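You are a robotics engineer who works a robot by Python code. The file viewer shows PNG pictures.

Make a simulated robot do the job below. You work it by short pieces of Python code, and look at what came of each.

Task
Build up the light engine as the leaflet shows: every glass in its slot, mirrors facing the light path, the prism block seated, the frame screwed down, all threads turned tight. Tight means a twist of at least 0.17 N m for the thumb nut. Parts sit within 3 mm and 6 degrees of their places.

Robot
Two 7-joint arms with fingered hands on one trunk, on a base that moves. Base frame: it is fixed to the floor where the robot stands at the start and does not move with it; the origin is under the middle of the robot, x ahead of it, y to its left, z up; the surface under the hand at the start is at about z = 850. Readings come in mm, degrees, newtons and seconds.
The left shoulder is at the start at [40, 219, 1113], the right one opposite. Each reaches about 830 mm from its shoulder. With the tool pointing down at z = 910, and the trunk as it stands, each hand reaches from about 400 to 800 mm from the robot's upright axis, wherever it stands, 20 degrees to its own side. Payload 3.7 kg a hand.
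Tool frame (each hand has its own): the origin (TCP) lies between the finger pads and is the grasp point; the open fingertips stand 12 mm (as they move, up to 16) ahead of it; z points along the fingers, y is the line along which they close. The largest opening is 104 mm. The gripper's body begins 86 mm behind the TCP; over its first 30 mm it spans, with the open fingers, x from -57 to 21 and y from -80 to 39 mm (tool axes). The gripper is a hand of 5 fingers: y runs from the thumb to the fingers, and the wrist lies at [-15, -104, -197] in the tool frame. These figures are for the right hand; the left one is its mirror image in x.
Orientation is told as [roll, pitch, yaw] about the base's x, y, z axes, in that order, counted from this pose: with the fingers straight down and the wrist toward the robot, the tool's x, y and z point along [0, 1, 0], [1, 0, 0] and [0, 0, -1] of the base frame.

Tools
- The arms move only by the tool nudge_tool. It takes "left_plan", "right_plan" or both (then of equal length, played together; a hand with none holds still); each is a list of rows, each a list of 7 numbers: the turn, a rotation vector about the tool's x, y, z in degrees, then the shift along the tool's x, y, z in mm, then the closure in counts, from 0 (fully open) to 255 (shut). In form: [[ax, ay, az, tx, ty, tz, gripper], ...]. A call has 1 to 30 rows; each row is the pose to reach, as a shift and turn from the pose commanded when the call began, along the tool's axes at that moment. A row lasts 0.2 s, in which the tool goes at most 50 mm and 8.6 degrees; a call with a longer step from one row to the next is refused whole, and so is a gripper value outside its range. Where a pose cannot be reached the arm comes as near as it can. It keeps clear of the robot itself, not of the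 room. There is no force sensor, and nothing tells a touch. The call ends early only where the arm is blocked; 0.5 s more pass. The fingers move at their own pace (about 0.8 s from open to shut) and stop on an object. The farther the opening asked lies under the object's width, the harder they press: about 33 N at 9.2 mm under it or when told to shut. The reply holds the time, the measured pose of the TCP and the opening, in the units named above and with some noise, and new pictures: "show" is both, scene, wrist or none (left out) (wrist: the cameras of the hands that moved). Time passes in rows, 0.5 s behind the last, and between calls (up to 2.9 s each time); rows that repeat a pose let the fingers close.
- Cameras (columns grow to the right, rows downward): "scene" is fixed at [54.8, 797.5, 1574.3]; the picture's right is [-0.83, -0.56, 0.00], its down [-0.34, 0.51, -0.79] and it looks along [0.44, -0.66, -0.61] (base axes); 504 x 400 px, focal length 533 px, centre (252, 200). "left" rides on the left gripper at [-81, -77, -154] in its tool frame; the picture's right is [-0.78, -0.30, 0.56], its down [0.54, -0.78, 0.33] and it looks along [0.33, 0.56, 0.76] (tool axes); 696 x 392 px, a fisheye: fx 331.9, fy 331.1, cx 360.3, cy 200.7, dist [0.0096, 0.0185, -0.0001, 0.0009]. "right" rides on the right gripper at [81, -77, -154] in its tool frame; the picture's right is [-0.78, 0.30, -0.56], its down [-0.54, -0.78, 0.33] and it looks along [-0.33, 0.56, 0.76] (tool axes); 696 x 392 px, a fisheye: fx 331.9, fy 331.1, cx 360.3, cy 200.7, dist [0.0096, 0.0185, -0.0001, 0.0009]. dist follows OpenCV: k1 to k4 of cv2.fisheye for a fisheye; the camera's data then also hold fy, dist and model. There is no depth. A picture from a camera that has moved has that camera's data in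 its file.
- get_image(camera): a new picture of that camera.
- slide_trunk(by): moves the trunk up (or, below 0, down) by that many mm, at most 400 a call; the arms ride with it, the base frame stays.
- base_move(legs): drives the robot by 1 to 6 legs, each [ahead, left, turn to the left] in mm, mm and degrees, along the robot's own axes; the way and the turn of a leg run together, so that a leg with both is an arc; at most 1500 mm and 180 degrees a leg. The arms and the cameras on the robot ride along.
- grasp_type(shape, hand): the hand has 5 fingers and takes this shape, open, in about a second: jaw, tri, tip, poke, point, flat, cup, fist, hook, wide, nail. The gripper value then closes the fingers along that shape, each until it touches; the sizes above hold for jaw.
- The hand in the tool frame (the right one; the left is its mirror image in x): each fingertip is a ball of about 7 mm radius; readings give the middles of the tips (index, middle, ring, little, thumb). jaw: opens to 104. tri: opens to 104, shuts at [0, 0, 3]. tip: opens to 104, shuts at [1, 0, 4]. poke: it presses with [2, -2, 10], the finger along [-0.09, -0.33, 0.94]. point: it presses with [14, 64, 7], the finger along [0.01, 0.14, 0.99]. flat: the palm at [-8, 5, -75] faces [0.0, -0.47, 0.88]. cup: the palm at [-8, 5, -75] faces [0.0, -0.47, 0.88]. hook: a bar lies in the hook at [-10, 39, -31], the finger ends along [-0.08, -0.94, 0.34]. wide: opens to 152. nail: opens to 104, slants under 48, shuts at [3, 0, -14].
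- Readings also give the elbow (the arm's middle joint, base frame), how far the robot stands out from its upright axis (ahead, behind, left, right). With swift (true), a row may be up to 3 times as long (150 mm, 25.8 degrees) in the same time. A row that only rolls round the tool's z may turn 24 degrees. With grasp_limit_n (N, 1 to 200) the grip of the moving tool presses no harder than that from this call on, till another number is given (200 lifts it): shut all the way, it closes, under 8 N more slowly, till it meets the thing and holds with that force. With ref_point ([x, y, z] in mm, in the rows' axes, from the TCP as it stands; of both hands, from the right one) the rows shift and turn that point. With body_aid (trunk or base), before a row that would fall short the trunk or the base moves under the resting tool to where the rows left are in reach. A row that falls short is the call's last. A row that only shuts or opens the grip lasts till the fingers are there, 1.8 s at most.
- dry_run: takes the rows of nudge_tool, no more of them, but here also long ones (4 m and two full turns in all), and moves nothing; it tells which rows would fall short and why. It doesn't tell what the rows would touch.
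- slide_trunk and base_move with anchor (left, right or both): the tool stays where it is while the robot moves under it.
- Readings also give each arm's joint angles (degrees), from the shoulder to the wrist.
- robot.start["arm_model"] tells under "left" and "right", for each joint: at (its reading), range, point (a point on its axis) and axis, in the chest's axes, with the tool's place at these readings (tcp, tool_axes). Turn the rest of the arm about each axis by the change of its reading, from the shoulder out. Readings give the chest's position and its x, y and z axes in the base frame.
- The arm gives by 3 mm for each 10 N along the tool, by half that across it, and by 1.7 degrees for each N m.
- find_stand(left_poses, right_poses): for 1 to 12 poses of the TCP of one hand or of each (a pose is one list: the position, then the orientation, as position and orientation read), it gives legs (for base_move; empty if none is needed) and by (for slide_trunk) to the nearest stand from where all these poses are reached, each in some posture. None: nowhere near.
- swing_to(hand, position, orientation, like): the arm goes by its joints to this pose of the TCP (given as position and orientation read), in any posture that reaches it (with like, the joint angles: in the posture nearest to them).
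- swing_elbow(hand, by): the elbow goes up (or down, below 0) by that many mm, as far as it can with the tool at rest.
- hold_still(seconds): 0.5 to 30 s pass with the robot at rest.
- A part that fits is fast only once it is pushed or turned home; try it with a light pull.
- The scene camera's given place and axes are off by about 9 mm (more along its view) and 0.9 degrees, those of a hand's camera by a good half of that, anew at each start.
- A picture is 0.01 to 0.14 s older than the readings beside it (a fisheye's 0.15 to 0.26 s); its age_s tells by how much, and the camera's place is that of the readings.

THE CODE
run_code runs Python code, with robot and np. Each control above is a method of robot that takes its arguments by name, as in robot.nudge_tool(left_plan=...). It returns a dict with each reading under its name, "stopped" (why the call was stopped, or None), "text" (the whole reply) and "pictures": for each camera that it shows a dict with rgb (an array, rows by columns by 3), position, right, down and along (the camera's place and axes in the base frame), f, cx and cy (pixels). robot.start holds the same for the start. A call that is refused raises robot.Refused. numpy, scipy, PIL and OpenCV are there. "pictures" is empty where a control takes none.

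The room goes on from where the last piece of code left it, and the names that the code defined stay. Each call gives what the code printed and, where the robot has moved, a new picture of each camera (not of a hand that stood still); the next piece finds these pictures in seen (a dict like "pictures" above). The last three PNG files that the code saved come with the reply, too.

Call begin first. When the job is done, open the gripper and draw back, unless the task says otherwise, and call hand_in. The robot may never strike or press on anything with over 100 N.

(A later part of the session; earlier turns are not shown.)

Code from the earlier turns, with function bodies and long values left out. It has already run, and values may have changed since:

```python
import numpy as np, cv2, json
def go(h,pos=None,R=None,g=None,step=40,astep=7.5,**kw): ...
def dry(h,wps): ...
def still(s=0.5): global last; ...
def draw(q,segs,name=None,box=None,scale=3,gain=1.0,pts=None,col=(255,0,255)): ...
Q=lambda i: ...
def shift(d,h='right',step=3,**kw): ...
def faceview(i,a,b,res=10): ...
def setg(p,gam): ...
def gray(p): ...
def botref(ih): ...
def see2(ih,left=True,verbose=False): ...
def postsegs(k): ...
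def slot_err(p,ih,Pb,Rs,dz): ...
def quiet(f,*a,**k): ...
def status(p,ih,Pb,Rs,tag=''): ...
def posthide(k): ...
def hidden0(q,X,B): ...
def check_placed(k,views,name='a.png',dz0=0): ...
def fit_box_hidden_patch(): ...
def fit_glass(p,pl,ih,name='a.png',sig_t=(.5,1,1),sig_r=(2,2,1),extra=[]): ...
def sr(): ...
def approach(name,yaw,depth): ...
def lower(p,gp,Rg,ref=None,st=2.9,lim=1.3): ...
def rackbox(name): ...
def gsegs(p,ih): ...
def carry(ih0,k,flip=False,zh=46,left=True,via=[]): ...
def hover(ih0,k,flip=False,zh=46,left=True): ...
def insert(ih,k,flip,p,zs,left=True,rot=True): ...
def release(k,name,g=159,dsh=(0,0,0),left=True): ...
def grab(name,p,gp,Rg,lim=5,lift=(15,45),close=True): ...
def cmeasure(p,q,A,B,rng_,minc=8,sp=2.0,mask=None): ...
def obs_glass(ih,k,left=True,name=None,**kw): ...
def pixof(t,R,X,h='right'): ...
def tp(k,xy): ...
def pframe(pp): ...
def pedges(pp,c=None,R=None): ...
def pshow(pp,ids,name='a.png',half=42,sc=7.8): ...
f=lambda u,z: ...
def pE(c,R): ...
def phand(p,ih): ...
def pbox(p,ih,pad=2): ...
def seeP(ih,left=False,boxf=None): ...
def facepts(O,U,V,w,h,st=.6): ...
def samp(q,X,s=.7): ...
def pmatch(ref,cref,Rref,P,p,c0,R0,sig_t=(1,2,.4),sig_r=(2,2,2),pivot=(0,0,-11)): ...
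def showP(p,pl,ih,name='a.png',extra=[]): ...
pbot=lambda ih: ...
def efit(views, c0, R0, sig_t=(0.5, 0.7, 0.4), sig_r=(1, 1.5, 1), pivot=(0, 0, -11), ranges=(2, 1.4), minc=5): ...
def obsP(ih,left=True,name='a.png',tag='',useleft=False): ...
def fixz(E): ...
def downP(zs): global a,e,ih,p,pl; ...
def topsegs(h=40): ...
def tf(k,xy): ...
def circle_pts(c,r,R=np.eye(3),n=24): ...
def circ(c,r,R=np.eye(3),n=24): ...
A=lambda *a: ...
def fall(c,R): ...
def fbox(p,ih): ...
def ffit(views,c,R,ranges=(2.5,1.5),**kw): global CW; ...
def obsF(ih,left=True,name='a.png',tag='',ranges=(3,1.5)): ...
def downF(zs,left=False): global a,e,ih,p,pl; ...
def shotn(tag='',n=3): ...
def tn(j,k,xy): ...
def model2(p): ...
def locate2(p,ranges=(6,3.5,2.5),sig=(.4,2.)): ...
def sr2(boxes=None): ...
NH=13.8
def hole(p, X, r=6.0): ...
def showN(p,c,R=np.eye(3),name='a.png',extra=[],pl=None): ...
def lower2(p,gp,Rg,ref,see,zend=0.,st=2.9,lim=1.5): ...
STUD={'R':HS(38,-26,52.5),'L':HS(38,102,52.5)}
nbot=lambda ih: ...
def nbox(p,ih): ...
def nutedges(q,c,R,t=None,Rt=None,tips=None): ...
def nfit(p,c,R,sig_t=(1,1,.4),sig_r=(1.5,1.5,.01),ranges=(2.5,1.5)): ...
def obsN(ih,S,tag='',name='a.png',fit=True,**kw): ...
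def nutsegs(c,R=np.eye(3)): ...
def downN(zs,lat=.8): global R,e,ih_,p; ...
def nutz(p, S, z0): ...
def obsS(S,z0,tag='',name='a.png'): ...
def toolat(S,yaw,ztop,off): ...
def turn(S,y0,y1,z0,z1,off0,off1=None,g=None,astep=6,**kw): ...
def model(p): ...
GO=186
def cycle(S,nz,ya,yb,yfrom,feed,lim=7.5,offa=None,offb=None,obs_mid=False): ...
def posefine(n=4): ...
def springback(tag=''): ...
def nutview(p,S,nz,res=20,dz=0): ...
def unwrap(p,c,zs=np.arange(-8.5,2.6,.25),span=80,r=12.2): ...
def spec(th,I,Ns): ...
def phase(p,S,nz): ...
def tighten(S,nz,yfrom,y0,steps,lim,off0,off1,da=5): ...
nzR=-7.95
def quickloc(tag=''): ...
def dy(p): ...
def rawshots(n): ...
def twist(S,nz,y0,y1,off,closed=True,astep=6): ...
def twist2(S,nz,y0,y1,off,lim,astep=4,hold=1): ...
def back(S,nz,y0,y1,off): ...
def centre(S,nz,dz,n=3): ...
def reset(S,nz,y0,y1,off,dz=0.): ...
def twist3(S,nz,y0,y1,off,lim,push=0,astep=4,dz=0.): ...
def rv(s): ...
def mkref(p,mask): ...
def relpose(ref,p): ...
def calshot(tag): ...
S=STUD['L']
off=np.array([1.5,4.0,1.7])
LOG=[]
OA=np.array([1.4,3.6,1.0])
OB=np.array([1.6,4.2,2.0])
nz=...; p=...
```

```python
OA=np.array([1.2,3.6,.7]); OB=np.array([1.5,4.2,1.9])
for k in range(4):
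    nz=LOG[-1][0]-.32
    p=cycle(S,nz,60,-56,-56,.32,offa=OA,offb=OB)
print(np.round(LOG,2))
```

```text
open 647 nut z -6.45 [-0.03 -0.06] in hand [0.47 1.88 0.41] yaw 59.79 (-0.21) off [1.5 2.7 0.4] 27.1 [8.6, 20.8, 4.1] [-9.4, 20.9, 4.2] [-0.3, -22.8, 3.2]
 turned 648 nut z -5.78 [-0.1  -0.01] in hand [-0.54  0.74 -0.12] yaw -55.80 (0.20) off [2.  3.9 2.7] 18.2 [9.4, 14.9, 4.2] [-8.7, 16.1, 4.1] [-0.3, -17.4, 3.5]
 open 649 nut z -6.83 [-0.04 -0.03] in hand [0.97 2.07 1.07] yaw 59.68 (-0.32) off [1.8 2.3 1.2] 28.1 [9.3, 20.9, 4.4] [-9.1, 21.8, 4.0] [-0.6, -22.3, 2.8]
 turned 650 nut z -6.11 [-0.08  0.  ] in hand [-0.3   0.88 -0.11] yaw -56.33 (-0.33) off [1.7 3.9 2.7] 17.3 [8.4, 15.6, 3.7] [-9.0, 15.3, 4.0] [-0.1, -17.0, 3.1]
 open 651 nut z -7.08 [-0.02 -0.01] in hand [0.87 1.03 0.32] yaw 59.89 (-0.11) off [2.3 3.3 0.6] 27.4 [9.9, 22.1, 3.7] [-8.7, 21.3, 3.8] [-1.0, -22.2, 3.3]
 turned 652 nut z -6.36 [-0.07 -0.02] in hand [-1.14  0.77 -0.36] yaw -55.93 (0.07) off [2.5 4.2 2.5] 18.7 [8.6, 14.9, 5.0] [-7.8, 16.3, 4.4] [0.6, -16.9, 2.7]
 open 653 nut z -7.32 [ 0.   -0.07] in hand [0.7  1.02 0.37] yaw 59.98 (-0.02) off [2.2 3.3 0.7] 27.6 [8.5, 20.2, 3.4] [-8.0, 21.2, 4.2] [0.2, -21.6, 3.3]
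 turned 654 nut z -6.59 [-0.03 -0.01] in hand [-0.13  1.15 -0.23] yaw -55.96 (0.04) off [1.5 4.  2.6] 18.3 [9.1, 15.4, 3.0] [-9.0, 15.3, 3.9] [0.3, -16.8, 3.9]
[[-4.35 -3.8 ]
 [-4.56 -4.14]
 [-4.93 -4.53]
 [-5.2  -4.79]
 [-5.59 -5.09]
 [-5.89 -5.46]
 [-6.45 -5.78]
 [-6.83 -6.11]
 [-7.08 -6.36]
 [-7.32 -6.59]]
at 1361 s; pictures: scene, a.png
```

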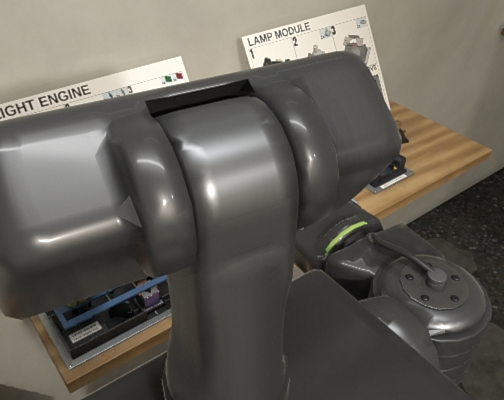

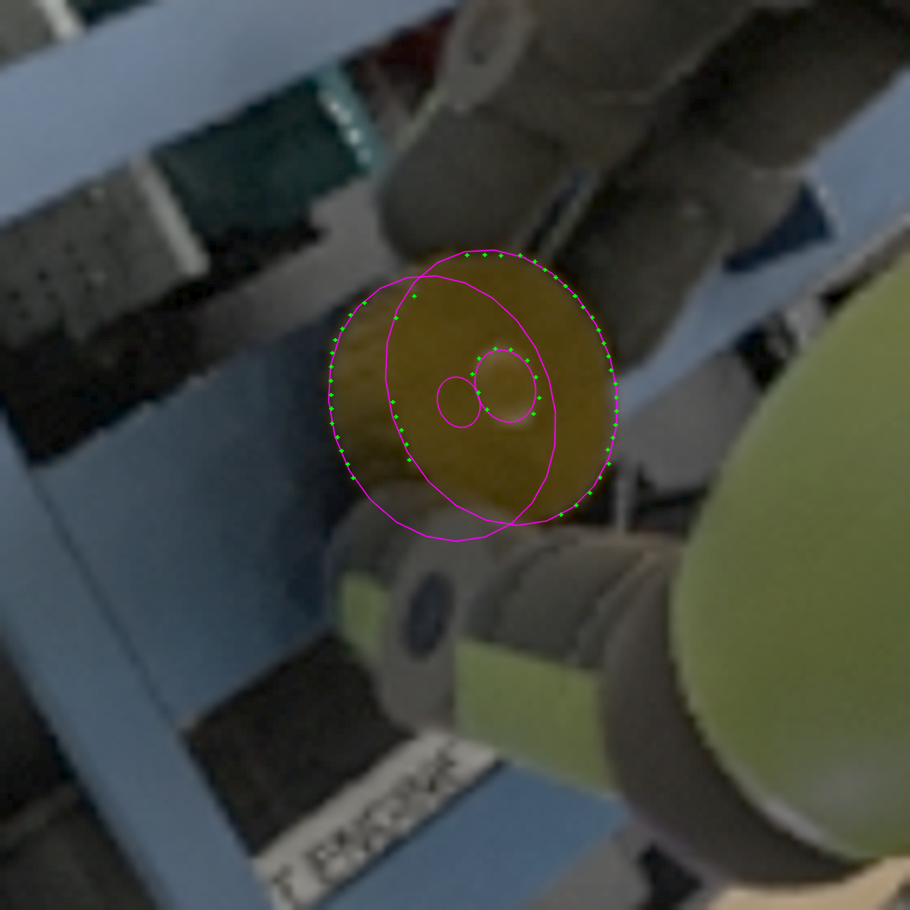

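```python
OA=np.array([1.9,3.1,.7]); OB=np.array([1.7,4.1,1.9])
nz=LOG[-1][0]-.32
p=cycle(S,nz,60,-56,-56,.32,offa=OA,offb=OB)
go('right',g=GO,verbose=False); still(.5)
turn(S,-56,60,-7.9+.8,-7.9+.5,OB,OA,astep=8); p=centre(S,-7.9,.2); print(np.round(phase(p,S,p['nz']),1))
draw(Q(p['id']),nutsegs(S+[0,0,p['nz']+NH]),'b.png',(290,195,430,335),6.5,1.6)
```

```text
open 655 nut z -7.47 [ 0.02 -0.1 ] in hand [-1.13  1.42  0.57] yaw 60.02 (0.02) off [1.1 3.3 0.9] 27.1 [9.8, 21.1, 3.8] [-8.3, 21.1, 3.1] [0.3, -21.6, 2.2]
 turned 656 nut z -7.01 [-0.09 -0.03] in hand [-0.82  1.22  0.05] yaw -55.91 (0.09) off [2.1 4.3 2.6] 17.1 [8.8, 14.7, 3.9] [-9.3, 16.4, 4.1] [-0.7, -17.0, 3.0]
 open 657 nut z -7.73 [ 0.   -0.05] in hand [-0.46  0.86  0.28] yaw 59.79 (-0.21) off [1.9 3.5 0.7] 25.5 [8.7, 20.9, 4.7] [-7.9, 20.8, 3.9] [-0.8, -21.3, 3.8]
[10.9 38. ]
at 1380 s; pictures: scene, right, a.png, b.png
```

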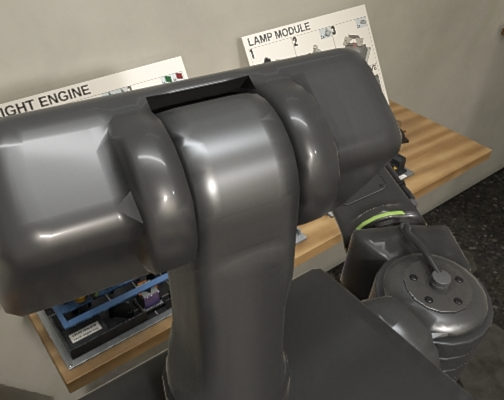

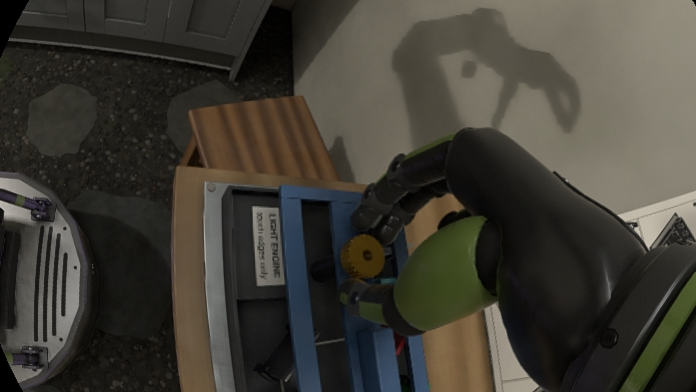

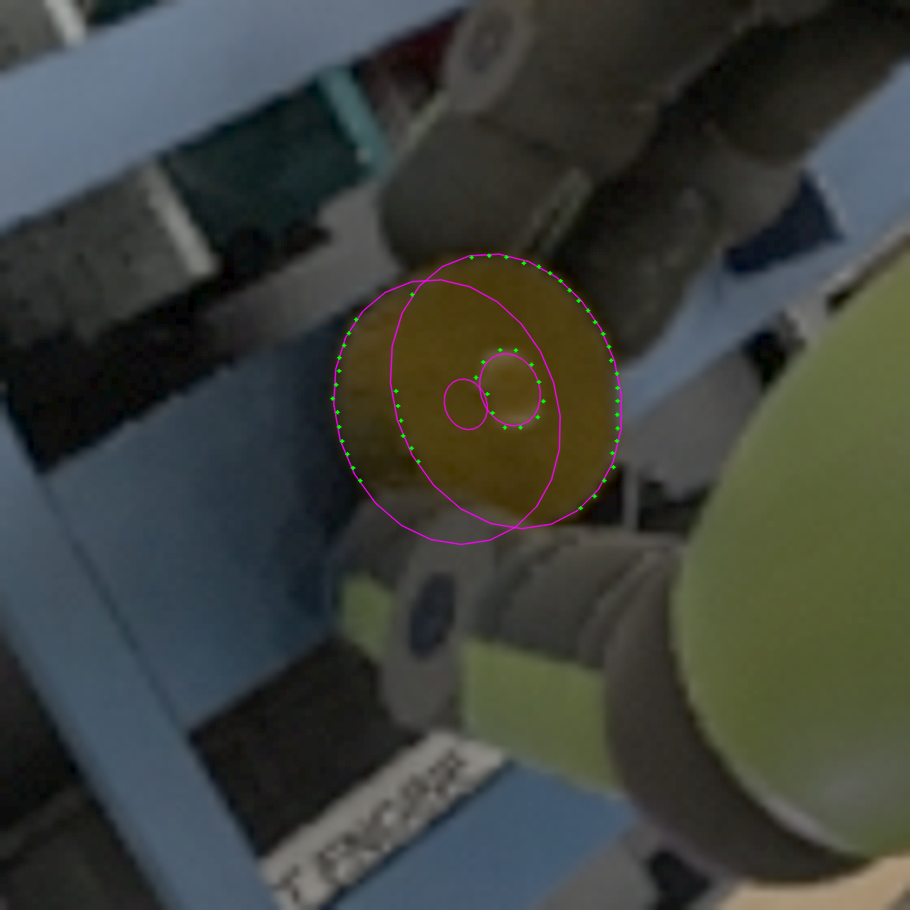

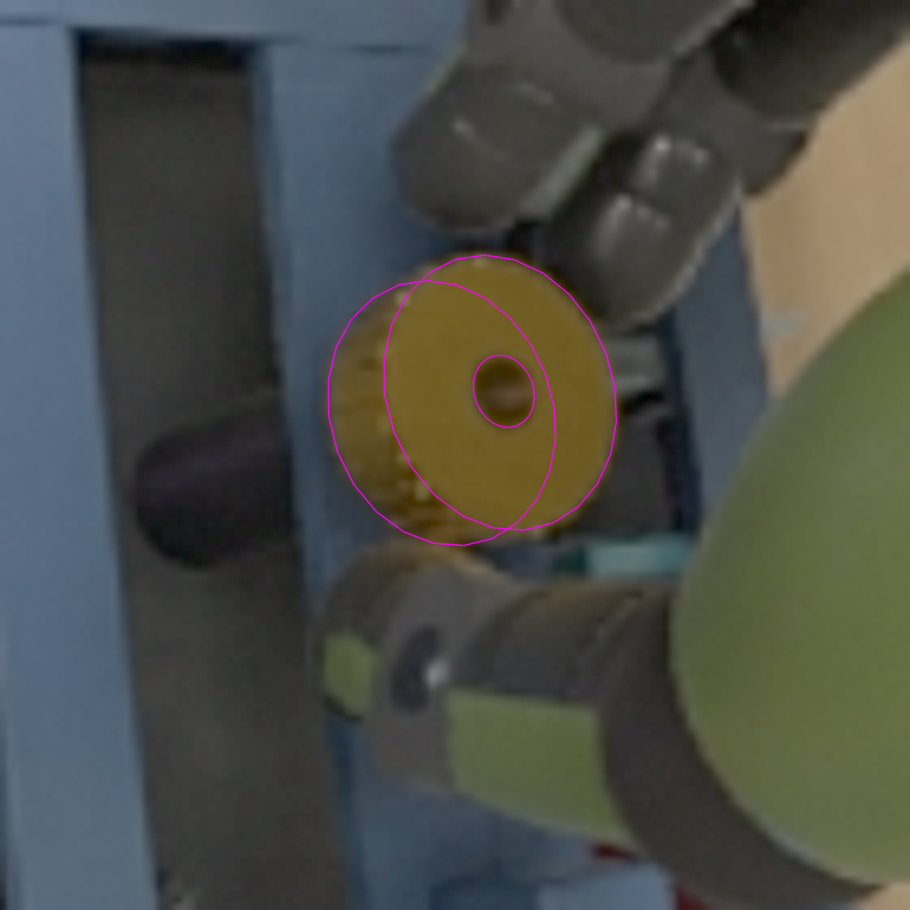

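```python
nz=-7.85
go('right',g=255,grasp_limit_n=9,verbose=False); p=obsS(S,nz,' closed',None); print('    phase',np.round(phase(p,S,p['nz']),1)); y=60; PH=[]
for k in range(14):
    off=OA+(OB-OA)*(60-y)/116
    turn(S,y,y-5,nz,nz,off); y-=5; p=obsS(S,nz,' step',None); ph=phase(p,S,p['nz']); PH.append(ph[0]); print('    phase',np.round(ph,1))
    if len(PH)>3 and all(abs((PH[-i]-PH[-i-1]+7.5)%15-7.5)<2.2 for i in (1,2)): print('stalled'); break
draw(Q(p['id']),nutsegs(S+[0,0,p['nz']+NH]),'b.png',(290,195,430,335),6.5,1.6)
```

```text
closed 658 nut z -8.01 [-0.   -0.05] in hand [-0.55  1.45  0.16] yaw 59.85 (-0.15) off [1.6 3.1 0.2] 16.3 [8.9, 15.8, 5.0] [-8.9, 16.9, 4.7] [-0.1, -16.9, 3.6]
    phase [ 9.4 31.9]
 step 659 nut z -7.93 [ 0.02 -0.05] in hand [-0.77  1.25 -0.04] yaw 55.29 (0.29) off [1.5 3.4 0.6] 16.3 [8.9, 15.8, 5.0] [-8.9, 16.9, 4.7] [-1.4, -16.9, 3.2]
    phase [ 4.  36.1]
 step 660 nut z -8.10 [ 0.01 -0.11] in hand [-0.46  1.31 -0.01] yaw 50.04 (0.04) off [1.7 3.2 0.5] 16.2 [8.9, 15.8, 5.0] [-8.9, 16.9, 4.7] [0.0, -17.1, 3.4]
    phase [ 0.4 22.4]
 step 661 nut z -8.00 [-0.02 -0.12] in hand [-0.34  1.22  0.13] yaw 44.97 (-0.03) off [1.9 3.2 0.8] 15.6 [8.9, 15.8, 5.0] [-8.9, 16.9, 4.7] [0.0, -17.1, 3.4]
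    phase [10.4 16.8]
 step 662 nut z -8.15 [ 0.   -0.08] in hand [-0.23  1.33  0.17] yaw 40.04 (0.04) off [1.9 3.1 0.7] 15.4 [8.9, 15.8, 5.0] [-8.9, 16.9, 4.7] [0.0, -17.1, 3.4]
    phase [ 4.8 27.7]
 step 663 nut z -8.35 [-0.   -0.18] in hand [-0.12  1.29 -0.12] yaw 34.88 (-0.12) off [1.9 3.  0.3] 17.0 [8.9, 15.8, 5.0] [-8.9, 15.8, 3.1] [-1.1, -16.8, 3.2]
    phase [ 1.6 15.9]
 step 664 nut z -8.50 [-0.04 -0.2 ] in hand [-0.37  1.45 -0.5 ] yaw 30.05 (0.05) off [ 1.6  3.1 -0.2] 17.4 [8.9, 15.8, 5.0] [-8.9, 15.8, 3.1] [-1.2, -15.6, 3.5]
    phase [12.4 17.5]
 step 665 nut z -8.37 [-0.07 -0.27] in hand [-0.28  1.54 -0.75] yaw 25.03 (0.03) off [ 1.6  3.  -0.3] 17.9 [8.9, 15.8, 5.0] [-8.9, 15.8, 3.1] [-0.2, -15.4, 3.2]
    phase [ 7.6 28.2]
 step 666 nut z -8.01 [-0.14 -0.36] in hand [-0.13  1.48 -0.88] yaw 20.07 (0.07) off [1.6 2.9 0. ] 17.9 [8.9, 15.8, 5.0] [-8.9, 15.8, 3.1] [-0.2, -15.4, 3.2]
    phase [ 1.5 25.7]
 step 667 nut z -8.06 [-0.15 -0.29] in hand [-0.07  1.36 -1.1 ] yaw 14.98 (-0.02) off [ 1.7  3.  -0.2] 18.0 [8.9, 15.8, 5.0] [-8.9, 15.8, 3.1] [-1.3, -16.0, 2.7]
    phase [11.7 29.6]
 step 668 nut z -7.94 [-0.09 -0.15] in hand [-0.47  1.46 -0.92] yaw 9.81 (-0.19) off [1.5 3.5 0.1] 18.0 [8.9, 15.8, 5.0] [-8.9, 15.8, 3.1] [-1.3, -16.0, 2.7]
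    phase [ 5.3 27. ]
 step 669 nut z -7.77 [-0.13 -0.18] in hand [-0.38  1.33 -0.91] yaw 4.92 (-0.08) off [1.6 3.5 0.4] 18.0 [8.9, 15.8, 5.0] [-8.9, 15.8, 3.1] [-1.3, -16.0, 2.7]
    phase [ 0.9 38.1]
 step 670 nut z -7.85 [-0.14 -0.19] in hand [-0.33  1.37 -0.69] yaw 0.13 (0.13) off [1.6 3.5 0.6] 18.0 [8.9, 15.8, 5.0] [-8.9, 15.8, 3.1] [-1.5, -17.6, 2.4]
    phase [10.9 27.7]
 step 671 nut z -7.51 [-0.13 -0.14] in hand [-0.29  1.32 -0.56] yaw -5.01 (-0.01) off [1.6 3.5 1.1] 18.0 [8.9, 15.8, 5.0] [-8.9, 15.8, 3.1] [-1.5, -17.6, 2.4]
    phase [ 5.9 21.7]
 step 672 nut z -7.37 [-0.06 -0.06] in hand [-0.53  1.43 -0.69] yaw -9.67 (0.33) off [1.6 3.9 1.2] 17.8 [8.9, 15.8, 5.0] [-8.9, 15.8, 3.1] [-1.5, -17.6, 2.4]
    phase [ 0.7 32.1]
at 1400 s; pictures: scene, right, b.png
```

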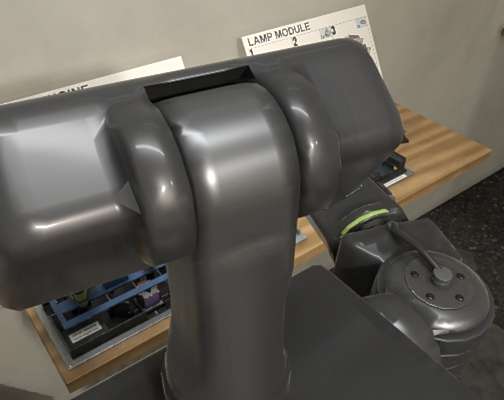

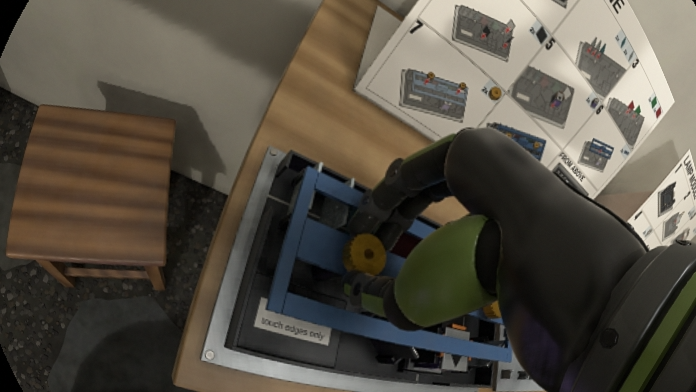

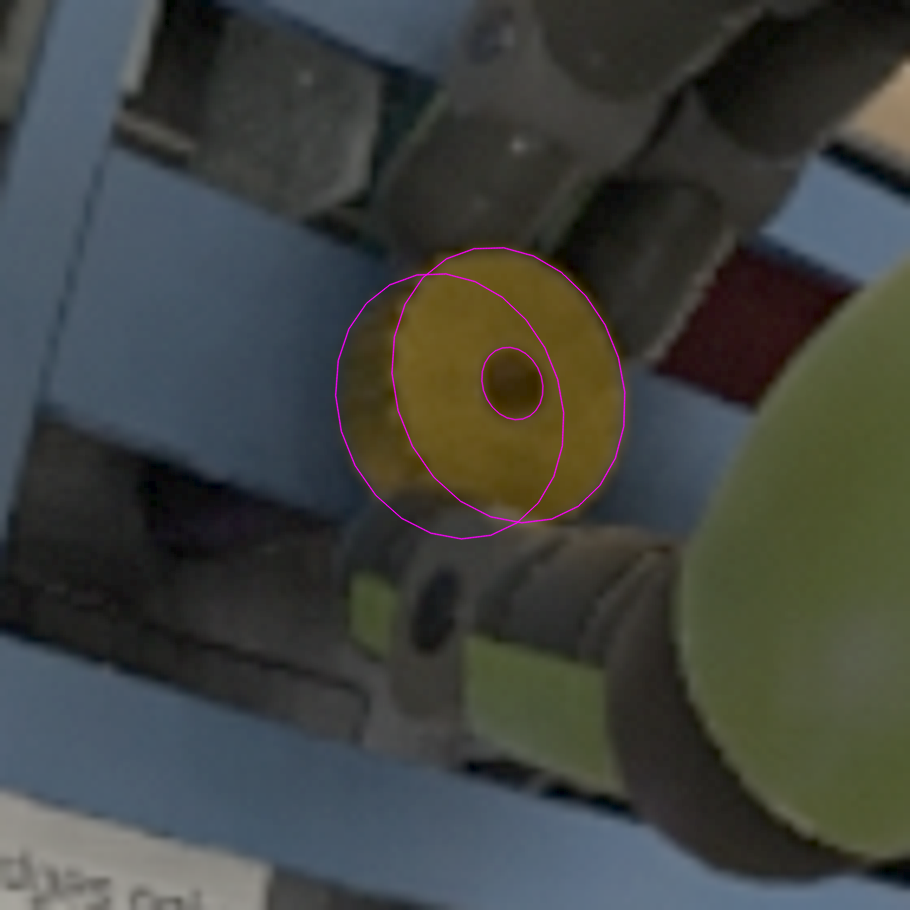

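```python
def steps(S,nz,y,n,lim,da=5,OA_=None,OB_=None):
    OA_=OA if OA_ is None else OA_; OB_=OB if OB_ is None else OB_
    go('right',g=255,grasp_limit_n=lim,verbose=False); p=obsS(S,nz,' closed',None); ph=phase(p,S,p['nz']); print('    phase',np.round(ph,1)); PH=[ph[0]]
    for k in range(n):
        off=OA_+(OB_-OA_)*(60-y)/116
        turn(S,y,y-da,nz,nz,off); y-=da; p=obsS(S,nz,' step',None); ph=phase(p,S,p['nz']); PH.append(ph[0]); print('    phase',np.round(ph,1),'adv %.1f'%(-((PH[-1]-PH[-2]+9)%15-9)))
        if len(PH)>2 and all(abs((PH[-i]-PH[-i-1]+7.5)%15-7.5)<2.2 for i in (1,2)): print('stalled'); break
        if np.abs(p['nh']-[-.3,1.3,0]).max()>3: print('off centre'); break
    draw(Q(p['id']),nutsegs(S+[0,0,p['nz']+NH]),'b.png',(290,195,430,335),6.5,1.6)
    return y
go('right',g=GO,verbose=False); still(.5)
OA=np.array([1.7,3.2,.4]); OB=np.array([1.6,4.1,1.5])
nz=-7.95
p=reset(S,nz,-10,60,OA,.3)
y=steps(S,nz+.2,60,14,9)
```

```text
open 673 nut z -8.08 [ 0.01 -0.02] in hand [-0.51  1.16 -0.29] yaw 59.98 (-0.02) off [ 1.6  3.4 -0.5] 27.6 [8.9, 21.0, 3.0] [-9.2, 21.2, 3.5] [0.3, -22.3, 3.3]
 open 674 nut z -8.05 [ 0.01 -0.09] in hand [-1.14  0.51  0.64] yaw 60.03 (0.03) off [ 1.2  4.4 -0.2] 27.6 [8.9, 21.0, 3.0] [-9.2, 21.2, 3.5] [0.3, -22.3, 3.3]
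 open 675 nut z -8.14 [-0.01 -0.02] in hand [0.79 1.74 0.38] yaw 59.98 (-0.02) off [ 1.9  3.4 -0.3] 27.6 [8.9, 21.0, 3.0] [-9.2, 21.2, 3.5] [0.3, -22.3, 3.3]
    phase [14.1 25.1]
 closed 676 nut z -8.28 [ 0.07 -0.17] in hand [-0.13  1.23  0.99] yaw 60.05 (0.05) off [2.  3.3 0. ] 18.7 [8.7, 15.5, 3.8] [-7.8, 15.9, 3.2] [-0.1, -16.6, 3.2]
    phase [ 0.7 53.3]
 step 677 nut z -8.19 [ 0.04 -0.1 ] in hand [-1.35  0.96  0.77] yaw 55.17 (0.17) off [1.  4.  0.7] 18.2 [9.0, 13.6, 3.8] [-10.1, 15.3, 2.1] [-2.1, -18.1, 3.1]
    phase [ 1.1 21.5] adv -0.4
 step 678 nut z -8.05 [ 0.01 -0.16] in hand [-0.99  0.97  0.81] yaw 50.10 (0.10) off [1.3 3.8 1. ] 17.3 [9.1, 15.7, 4.1] [-9.3, 15.3, 4.3] [-1.6, -16.6, 3.3]
    phase [10.2 21.4] adv 5.8
 step 679 nut z -8.17 [-0.01 -0.14] in hand [-0.97  1.17  0.89] yaw 45.02 (0.02) off [1.3 3.7 1. ] 16.8 [9.1, 15.7, 4.1] [-8.7, 16.3, 4.5] [-1.6, -16.6, 3.3]
    phase [ 6.  20.5] adv 4.2
 step 680 nut z -8.34 [-0.02 -0.1 ] in hand [-0.93  1.09  0.8 ] yaw 39.79 (-0.21) off [1.4 3.9 0.7] 17.4 [9.1, 15.7, 4.1] [-9.3, 15.5, 4.5] [-1.6, -16.6, 3.3]
    phase [14.1 30.8] adv 6.9
 step 681 nut z -8.54 [-0.   -0.11] in hand [-0.87  1.06  0.74] yaw 35.12 (0.12) off [1.5 3.9 0.5] 17.4 [9.1, 15.7, 4.1] [-9.3, 15.5, 4.5] [-1.6, -16.6, 3.3]
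    phase [ 9.5 34.8] adv 4.6
 step 682 nut z -8.73 [-0.04 -0.17] in hand [-0.9   1.08  0.64] yaw 30.11 (0.11) off [1.5 3.9 0.3] 17.4 [9.1, 15.7, 4.1] [-8.5, 16.1, 4.1] [-1.6, -16.6, 3.3]
    phase [ 7.6 17.9] adv 2.0
 step 683 nut z -8.66 [-0.04 -0.21] in hand [-1.07  1.12  0.52] yaw 24.95 (-0.05) off [1.4 4.  0.3] 17.6 [9.1, 15.7, 4.1] [-8.5, 16.1, 4.1] [-1.6, -16.6, 3.3]
    phase [ 2.4 17.9] adv 5.2
 step 684 nut z -7.88 [-0.13 -0.28] in hand [-0.88  1.52 -0.06] yaw 20.07 (0.07) off [1.1 3.7 0.5] 18.7 [9.1, 15.7, 4.1] [-8.1, 15.9, 4.4] [-2.0, -16.2, 1.6]
    phase [ 3.1 19.9] adv -0.8
 step 685 nut z -8.34 [-0.12 -0.24] in hand [-0.66  1.47  0.23] yaw 14.97 (-0.03) off [1.3 3.6 0.4] 17.2 [9.1, 15.7, 4.1] [-8.5, 15.7, 3.8] [-1.0, -16.9, 3.5]
    phase [10.4 28.8] adv 7.8
 step 686 nut z -7.94 [-0.05 -0.15] in hand [-1.09  1.5   0.59] yaw 9.93 (-0.07) off [1.3 4.2 1.2] 17.2 [9.1, 15.7, 4.1] [-8.5, 15.7, 3.8] [-1.0, -16.9, 3.5]
    phase [ 5.1 26.2] adv 5.3
 step 687 nut z -7.81 [-0.08 -0.14] in hand [-1.04  1.5   0.59] yaw 5.00 (0.00) off [1.3 4.2 1.4] 17.6 [9.1, 15.7, 4.1] [-8.5, 15.7, 3.8] [-1.0, -16.9, 3.5]
    phase [ 1.2 23. ] adv 3.8
 step 688 nut z -8.07 [-0.13 -0.17] in hand [-1.08  1.67  0.72] yaw 0.24 (0.24) off [1.1 4.3 1.3] 17.6 [9.1, 15.7, 4.1] [-8.5, 15.7, 3.8] [-1.0, -16.9, 3.5]
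    phase [11.8 18.5] adv 4.4
 step 689 nut z -7.66 [-0.05 -0.05] in hand [-1.96  1.67  0.54] yaw -4.66 (0.34) off [1.4 5.3 1.6] 18.0 [9.1, 15.7, 4.1] [-7.7, 16.8, 4.0] [4.2, -14.9, 3.0]
    phase [ 7.  20.7] adv 4.8
 step 690 nut z -7.45 [-0.04 -0.05] in hand [-2.61  1.98  0.97] yaw -9.79 (0.21) off [1.3 6.1 2.3] 16.8 [9.2, 14.3, 4.0] [-7.7, 16.8, 4.0] [1.1, -16.3, 3.1]
    phase [ 8.1 25.1] adv -1.1
at 1429 s; pictures: scene, b.png
```

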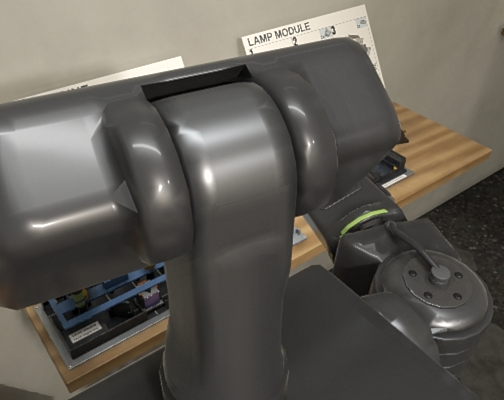

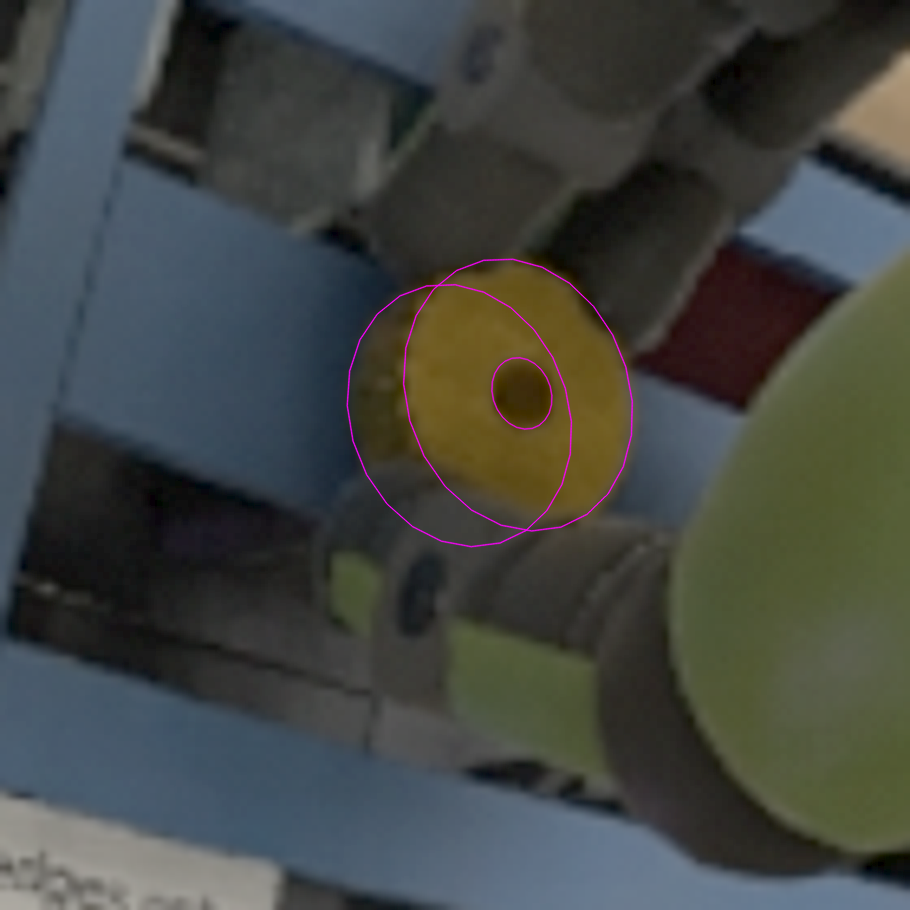

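```python
go('right',g=GO,verbose=False); still(.5)
nz=-8.15
p=reset(S,nz,-10,60,OA,.1)
y=steps(S,nz+.1,60,8,18,da=4)
```

```text
open 691 nut z -8.05 [ 0.   -0.07] in hand [-1.8   0.68  1.14] yaw 60.03 (0.03) off [0.7 4.4 1.3] 28.3 [8.4, 20.8, 3.9] [-8.1, 21.4, 4.1] [-0.2, -21.7, 3.5]
 open 692 nut z -8.06 [-0.   -0.06] in hand [-0.41  1.51 -0.07] yaw 60.07 (0.07) off [0.5 4.2 1.1] 28.3 [8.4, 20.8, 3.9] [-8.1, 21.4, 4.1] [-0.2, -21.7, 3.5]
    phase [ 8.2 53.4]
 closed 693 nut z -8.22 [ 0.04 -0.1 ] in hand [-0.43  1.42 -0.45] yaw 60.07 (0.07) off [0.6 4.2 0.6] 18.6 [8.5, 14.8, 3.5] [-8.3, 15.3, 4.6] [-0.5, -16.6, 2.4]
    phase [ 7.8 36.1]
 step 694 nut z -8.20 [ 0.02 -0.12] in hand [-1.22  1.23 -0.03] yaw 56.09 (0.09) off [1.  3.7 0.2] 16.7 [8.3, 14.2, 3.0] [-9.7, 14.4, 4.4] [-1.3, -17.0, 3.3]
    phase [ 8.2 31.1] adv -0.4
 step 695 nut z -8.01 [ 0.02 -0.11] in hand [-2.63  0.87  0.21] yaw 52.18 (0.18) off [0.1 4.9 0.7] 16.5 [8.3, 13.8, 4.4] [-9.6, 15.3, 4.3] [2.2, -16.0, 3.2]
    phase [ 8.3 21.1] adv -0.0
stalled
at 1440 s; pictures: scene, right, b.png
```

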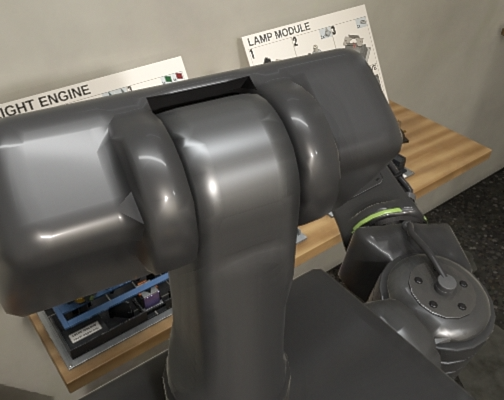

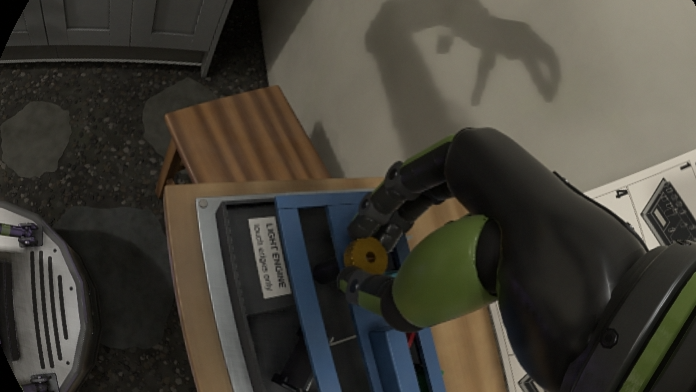

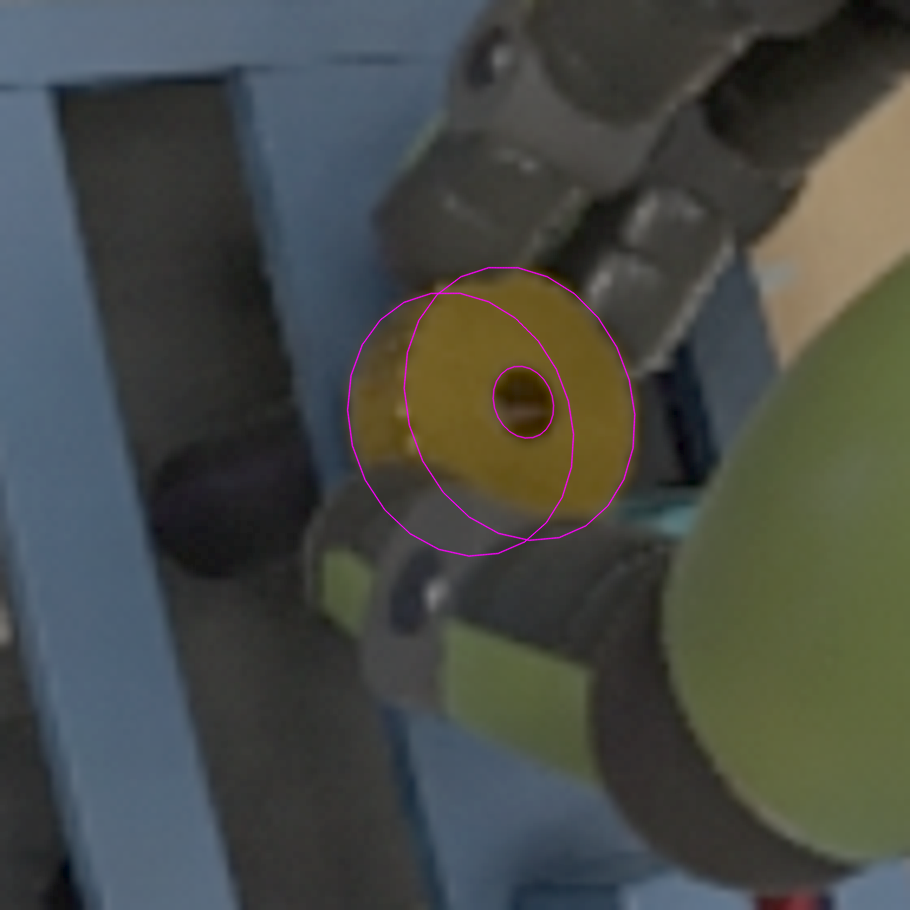

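```python
a_,b_=springback('18N')
p=reset(S,nz,52,60,OA,0.)
r=twist2(S,nz,60,48,OA,18)
p=reset(S,nz,48,60,OA,0.3)
r=twist3(S,nz,60,42,OA,20,push=6,dz=.3)
```

```text
18N spring-back deg [-0.03  -0.053 -0.051] mm [ 1.14 -0.28  0.3 ] -> twist ~0.03 Nm [9.4, 13.1, 4.3] [-9.9, 16.7, 3.9] [2.2, -16.0, 3.2]
 open 698 nut z -8.02 [ 0.01 -0.09] in hand [-1.67  0.72  0.59] yaw 59.99 (-0.01) off [0.8 4.3 0.9] 29.7 [8.7, 21.6, 3.6] [-8.4, 20.9, 3.8] [0.0, -23.1, 3.1]
 open 699 nut z -8.12 [ 0.02 -0.12] in hand [-0.41  1.42  0.38] yaw 60.00 (-0.00) off [0.7 4.1 1.3] 29.7 [8.7, 21.6, 3.6] [-8.4, 20.9, 3.8] [0.0, -23.1, 3.1]
    phase [ 7.8 36.3]
   lim 18 age 0.178 rot vs free [0.06 0.06 0.13] shift [-0.71  0.05  0.05] [9.3, 14.5, 2.4] [-9.9, 15.4, 4.0] [-2.9, -17.4, 3.1]
   lim 18 age 0.188 rot vs free [-0.02 -0.01  0.2 ] shift [-0.5  -0.21 -0.1 ] [9.0, 14.0, 3.0] [-10.4, 14.6, 3.3] [-2.5, -16.6, 3.7]
   phase at end [ 4.2 26.6]
 open 703 nut z -8.00 [-0.01 -0.05] in hand [-1.19  0.41  1.41] yaw 59.99 (-0.01) off [1.3 4.4 1.5] 29.3 [9.1, 21.4, 3.6] [-8.7, 20.9, 4.6] [-0.8, -22.2, 2.6]
 open 704 nut z -7.95 [ 0.   -0.06] in hand [-0.75  0.94  0.28] yaw 59.95 (-0.05) off [1.1 4.8 1.5] 29.3 [9.1, 21.4, 3.6] [-8.7, 20.9, 4.6] [-0.8, -22.2, 2.6]
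 open 705 nut z -8.18 [ 0.   -0.07] in hand [-0.02  1.89  0.13] yaw 59.99 (-0.01) off [1.  4.  1.3] 29.3 [9.1, 21.4, 3.6] [-8.7, 20.9, 4.6] [-0.8, -22.2, 2.6]
    phase [ 3.1 41.4]
   lim 20 push 6 dyaw 0.30 rot vs free [ 0.21 -0.3   0.47] later [ 0.22 -0.31  0.48] nut in hand [-1.9  0.8 -1.8] off [1.  4.8 4.3] [8.7, 13.0, 2.9] [-8.6, 15.0, 3.4] [-3.7, -16.8, 1.7]
   phase at end [10.4 33. ]
at 1468 s; pictures: scene, right, a.png
```

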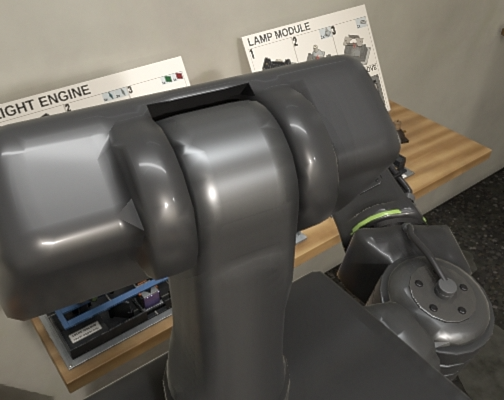

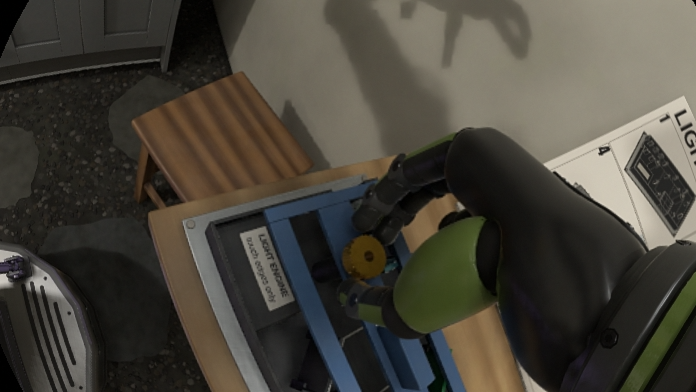

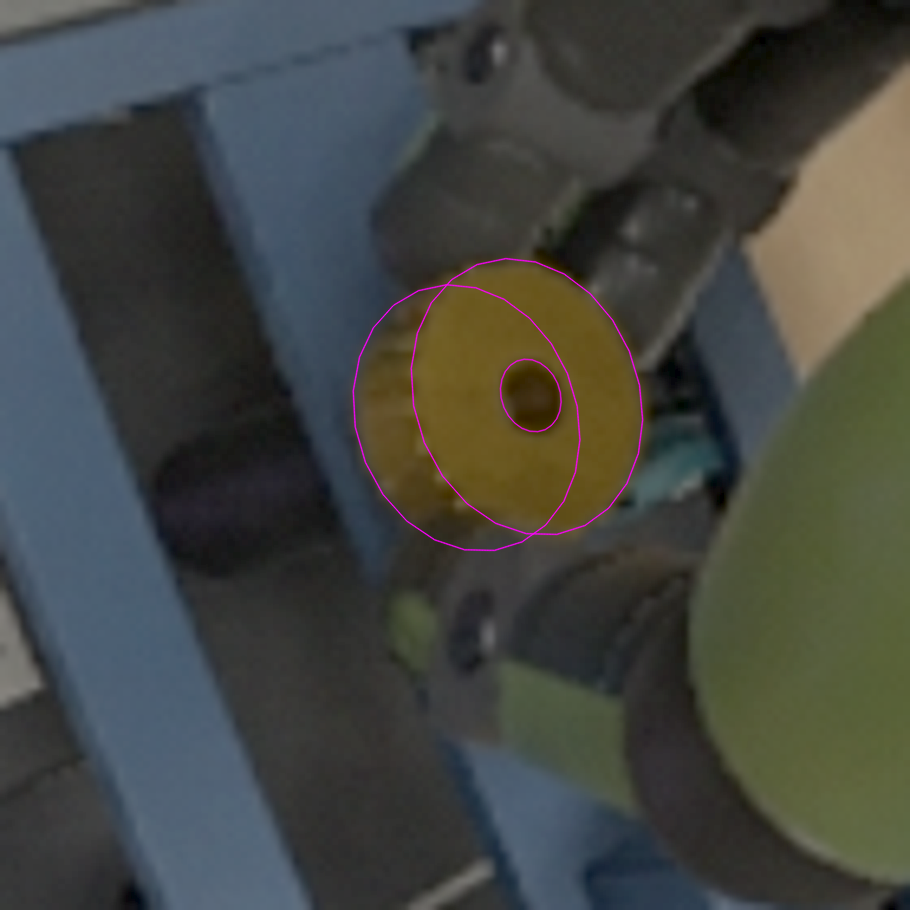

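```python
OA=np.array([1.0,4.1,1.2])
for k in range(2):
    p=reset(S,nz,42,60,OA,0.3)
    r=twist3(S,nz,60,42,OA,20,push=6,dz=.3)
p=reset(S,nz,42,60,OA,0.3)
```

```text
open 709 nut z -8.25 [ 0.01 -0.06] in hand [0.08 1.23 0.8 ] yaw 59.89 (-0.11) off [1.3 3.9 1.4] 29.2 [7.7, 21.0, 4.9] [-9.4, 20.9, 3.9] [-0.4, -22.1, 2.3]
    phase [10.4 33.2]
   lim 20 push 6 dyaw 0.48 rot vs free [ 0.14 -0.24  0.62] later [ 0.13 -0.23  0.62] nut in hand [-1.5  0.6 -2.1] off [0.7 5.4 4.8] [8.8, 13.3, 2.7] [-9.3, 15.9, 2.6] [-4.1, -15.5, 2.4]
   phase at end [ 5.3 22.4]
 open 713 nut z -8.12 [ 0.01 -0.13] in hand [-0.59  1.47  0.57] yaw 60.06 (0.06) off [0.6 4.  1.3] 30.4 [8.9, 21.4, 4.5] [-8.9, 20.9, 3.4] [-1.3, -22.3, 1.5]
    phase [ 4.2 41.7]
   lim 20 push 6 dyaw 0.12 rot vs free [ 0.28 -0.19  0.23] later [ 0.27 -0.19  0.23] nut in hand [-2.1  0.7 -1.6] off [0.2 5.8 5.3] [9.6, 13.1, 3.4] [-8.3, 14.9, 3.5] [-3.5, -17.0, 1.9]
   phase at end [ 4.9 19.6]
 open 717 nut z -8.28 [-0.   -0.07] in hand [-1.15  1.5   0.89] yaw 59.99 (-0.01) off [0.1 4.3 1.5] 28.8 [8.6, 21.5, 3.5] [-8.9, 21.2, 3.7] [0.2, -22.4, 3.2]
 open 718 nut z -8.21 [-0.  -0.1] in hand [ 0.33  1.17 -0.43] yaw 60.04 (0.04) off [0.8 4.  0.6] 28.8 [8.6, 21.5, 3.5] [-8.9, 21.2, 3.7] [0.2, -22.4, 3.2]
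 open 719 nut z -8.20 [-0.02 -0.06] in hand [-0.1   0.68  0.67] yaw 59.99 (-0.01) off [1.1 4.4 1. ] 28.8 [8.6, 21.5, 3.5] [-8.9, 21.2, 3.7] [0.2, -22.4, 3.2]
    phase [ 3.  28.5]
at 1498 s; pictures: scene, right, a.png
```

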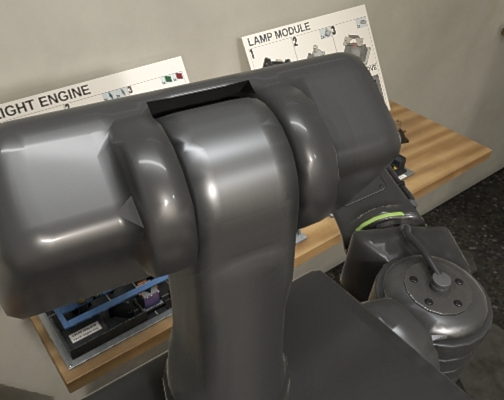

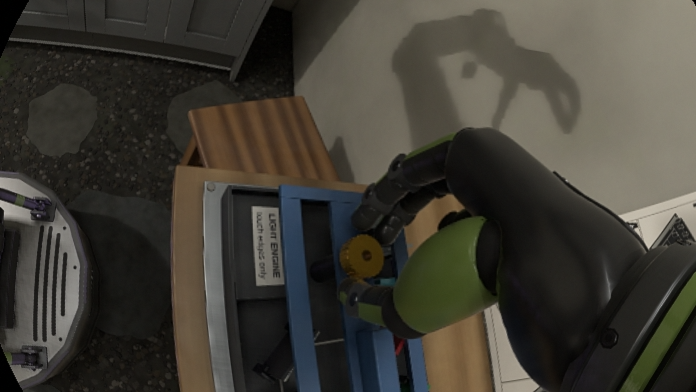

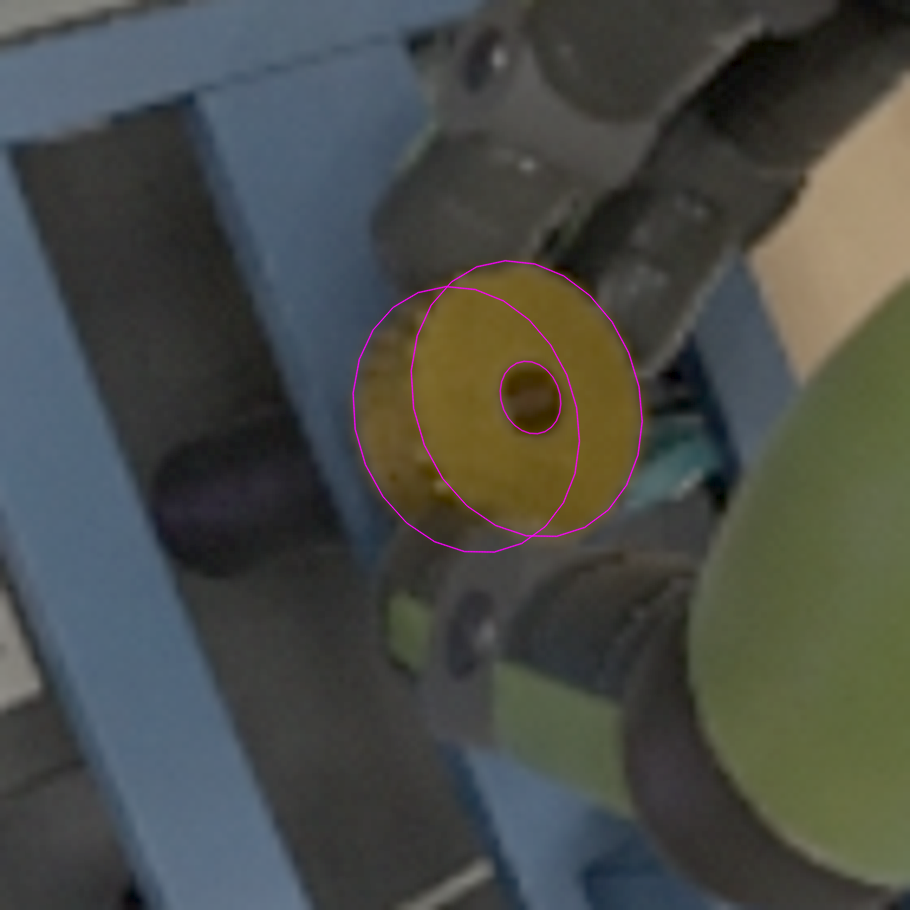

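```python
r=twist3(S,nz,60,42,OA,22,push=6,dz=.3)
p=reset(S,nz,42,60,OA,0.3)
```

```text
lim 22 push 6 dyaw 0.44 rot vs free [ 0.33 -0.26  0.66] later [ 0.32 -0.25  0.65] nut in hand [-1.5  0.1 -1.3] off [1.  5.8 5.6] [9.6, 11.8, 4.5] [-8.1, 14.8, 3.7] [-4.4, -17.2, 1.8]
   phase at end [14.7 32.3]
 open 723 nut z -8.10 [-0.   -0.08] in hand [-0.17  1.95  0.4 ] yaw 59.93 (-0.07) off [0.7 3.4 1.1] 29.5 [8.3, 21.7, 4.1] [-8.0, 20.7, 2.9] [1.0, -22.4, 3.2]
 open 724 nut z -8.21 [ 0.02 -0.13] in hand [-0.74  1.2   0.3 ] yaw 59.98 (-0.02) off [0.4 3.7 1.1] 29.5 [8.3, 21.7, 4.1] [-8.0, 20.7, 2.9] [1.0, -22.4, 3.2]
    phase [14.9 42.8]
at 1513 s; pictures: scene, a.png
```

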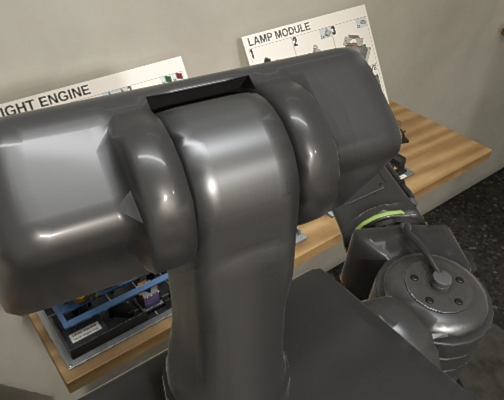

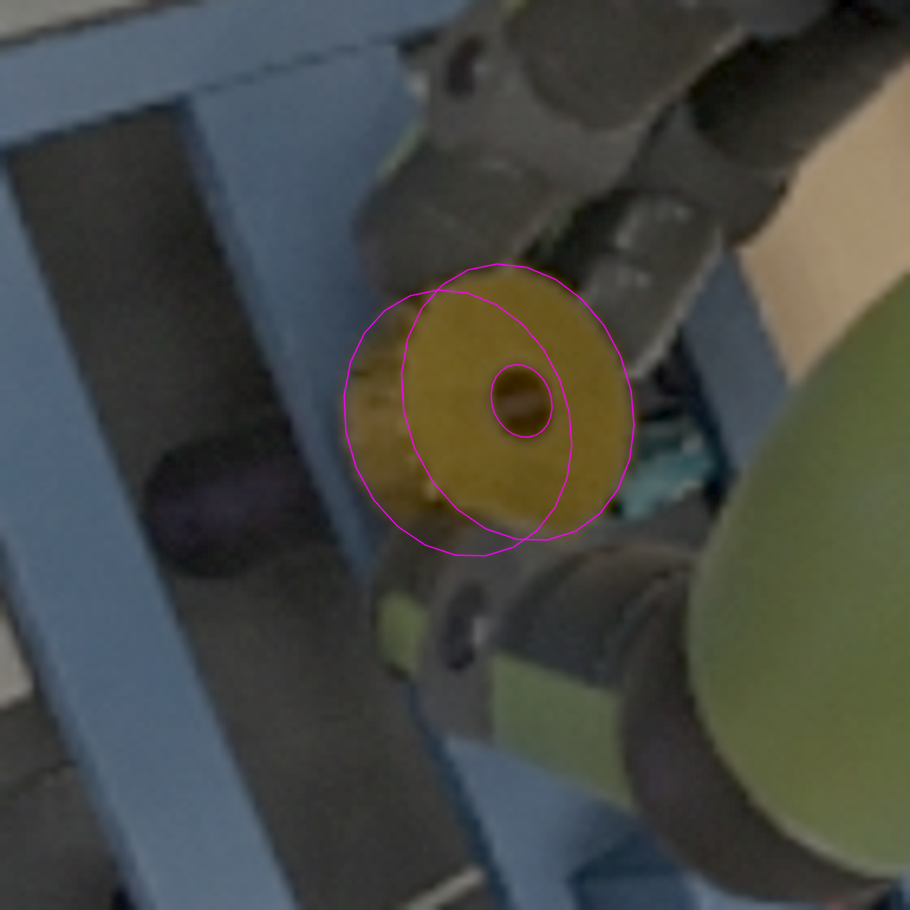

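```python
nzL=-8.15
shift([0,0,45],step=15)
S=STUD['R']; nz=nzR
a=toolat(S,60,nz+NH+45,OA); b=toolat(S,60,nz+NH,OA); c_=toolat(S,35,nz+NH-6,OA)
print(dry('right',[a+(GO,),b+(GO,),c_+(GO,)]))
```

```text
every row is in reach
right fingertips at the last pose, as now bent (base frame): [[594.0, 358.0, 906.0], [599.0, 342.0, 907.0], [577.0, 318.0, 965.0], [579.0, 307.0, 972.0], [555.0, 339.0, 907.0]]
at 1514 s; pictures: scene, right
```

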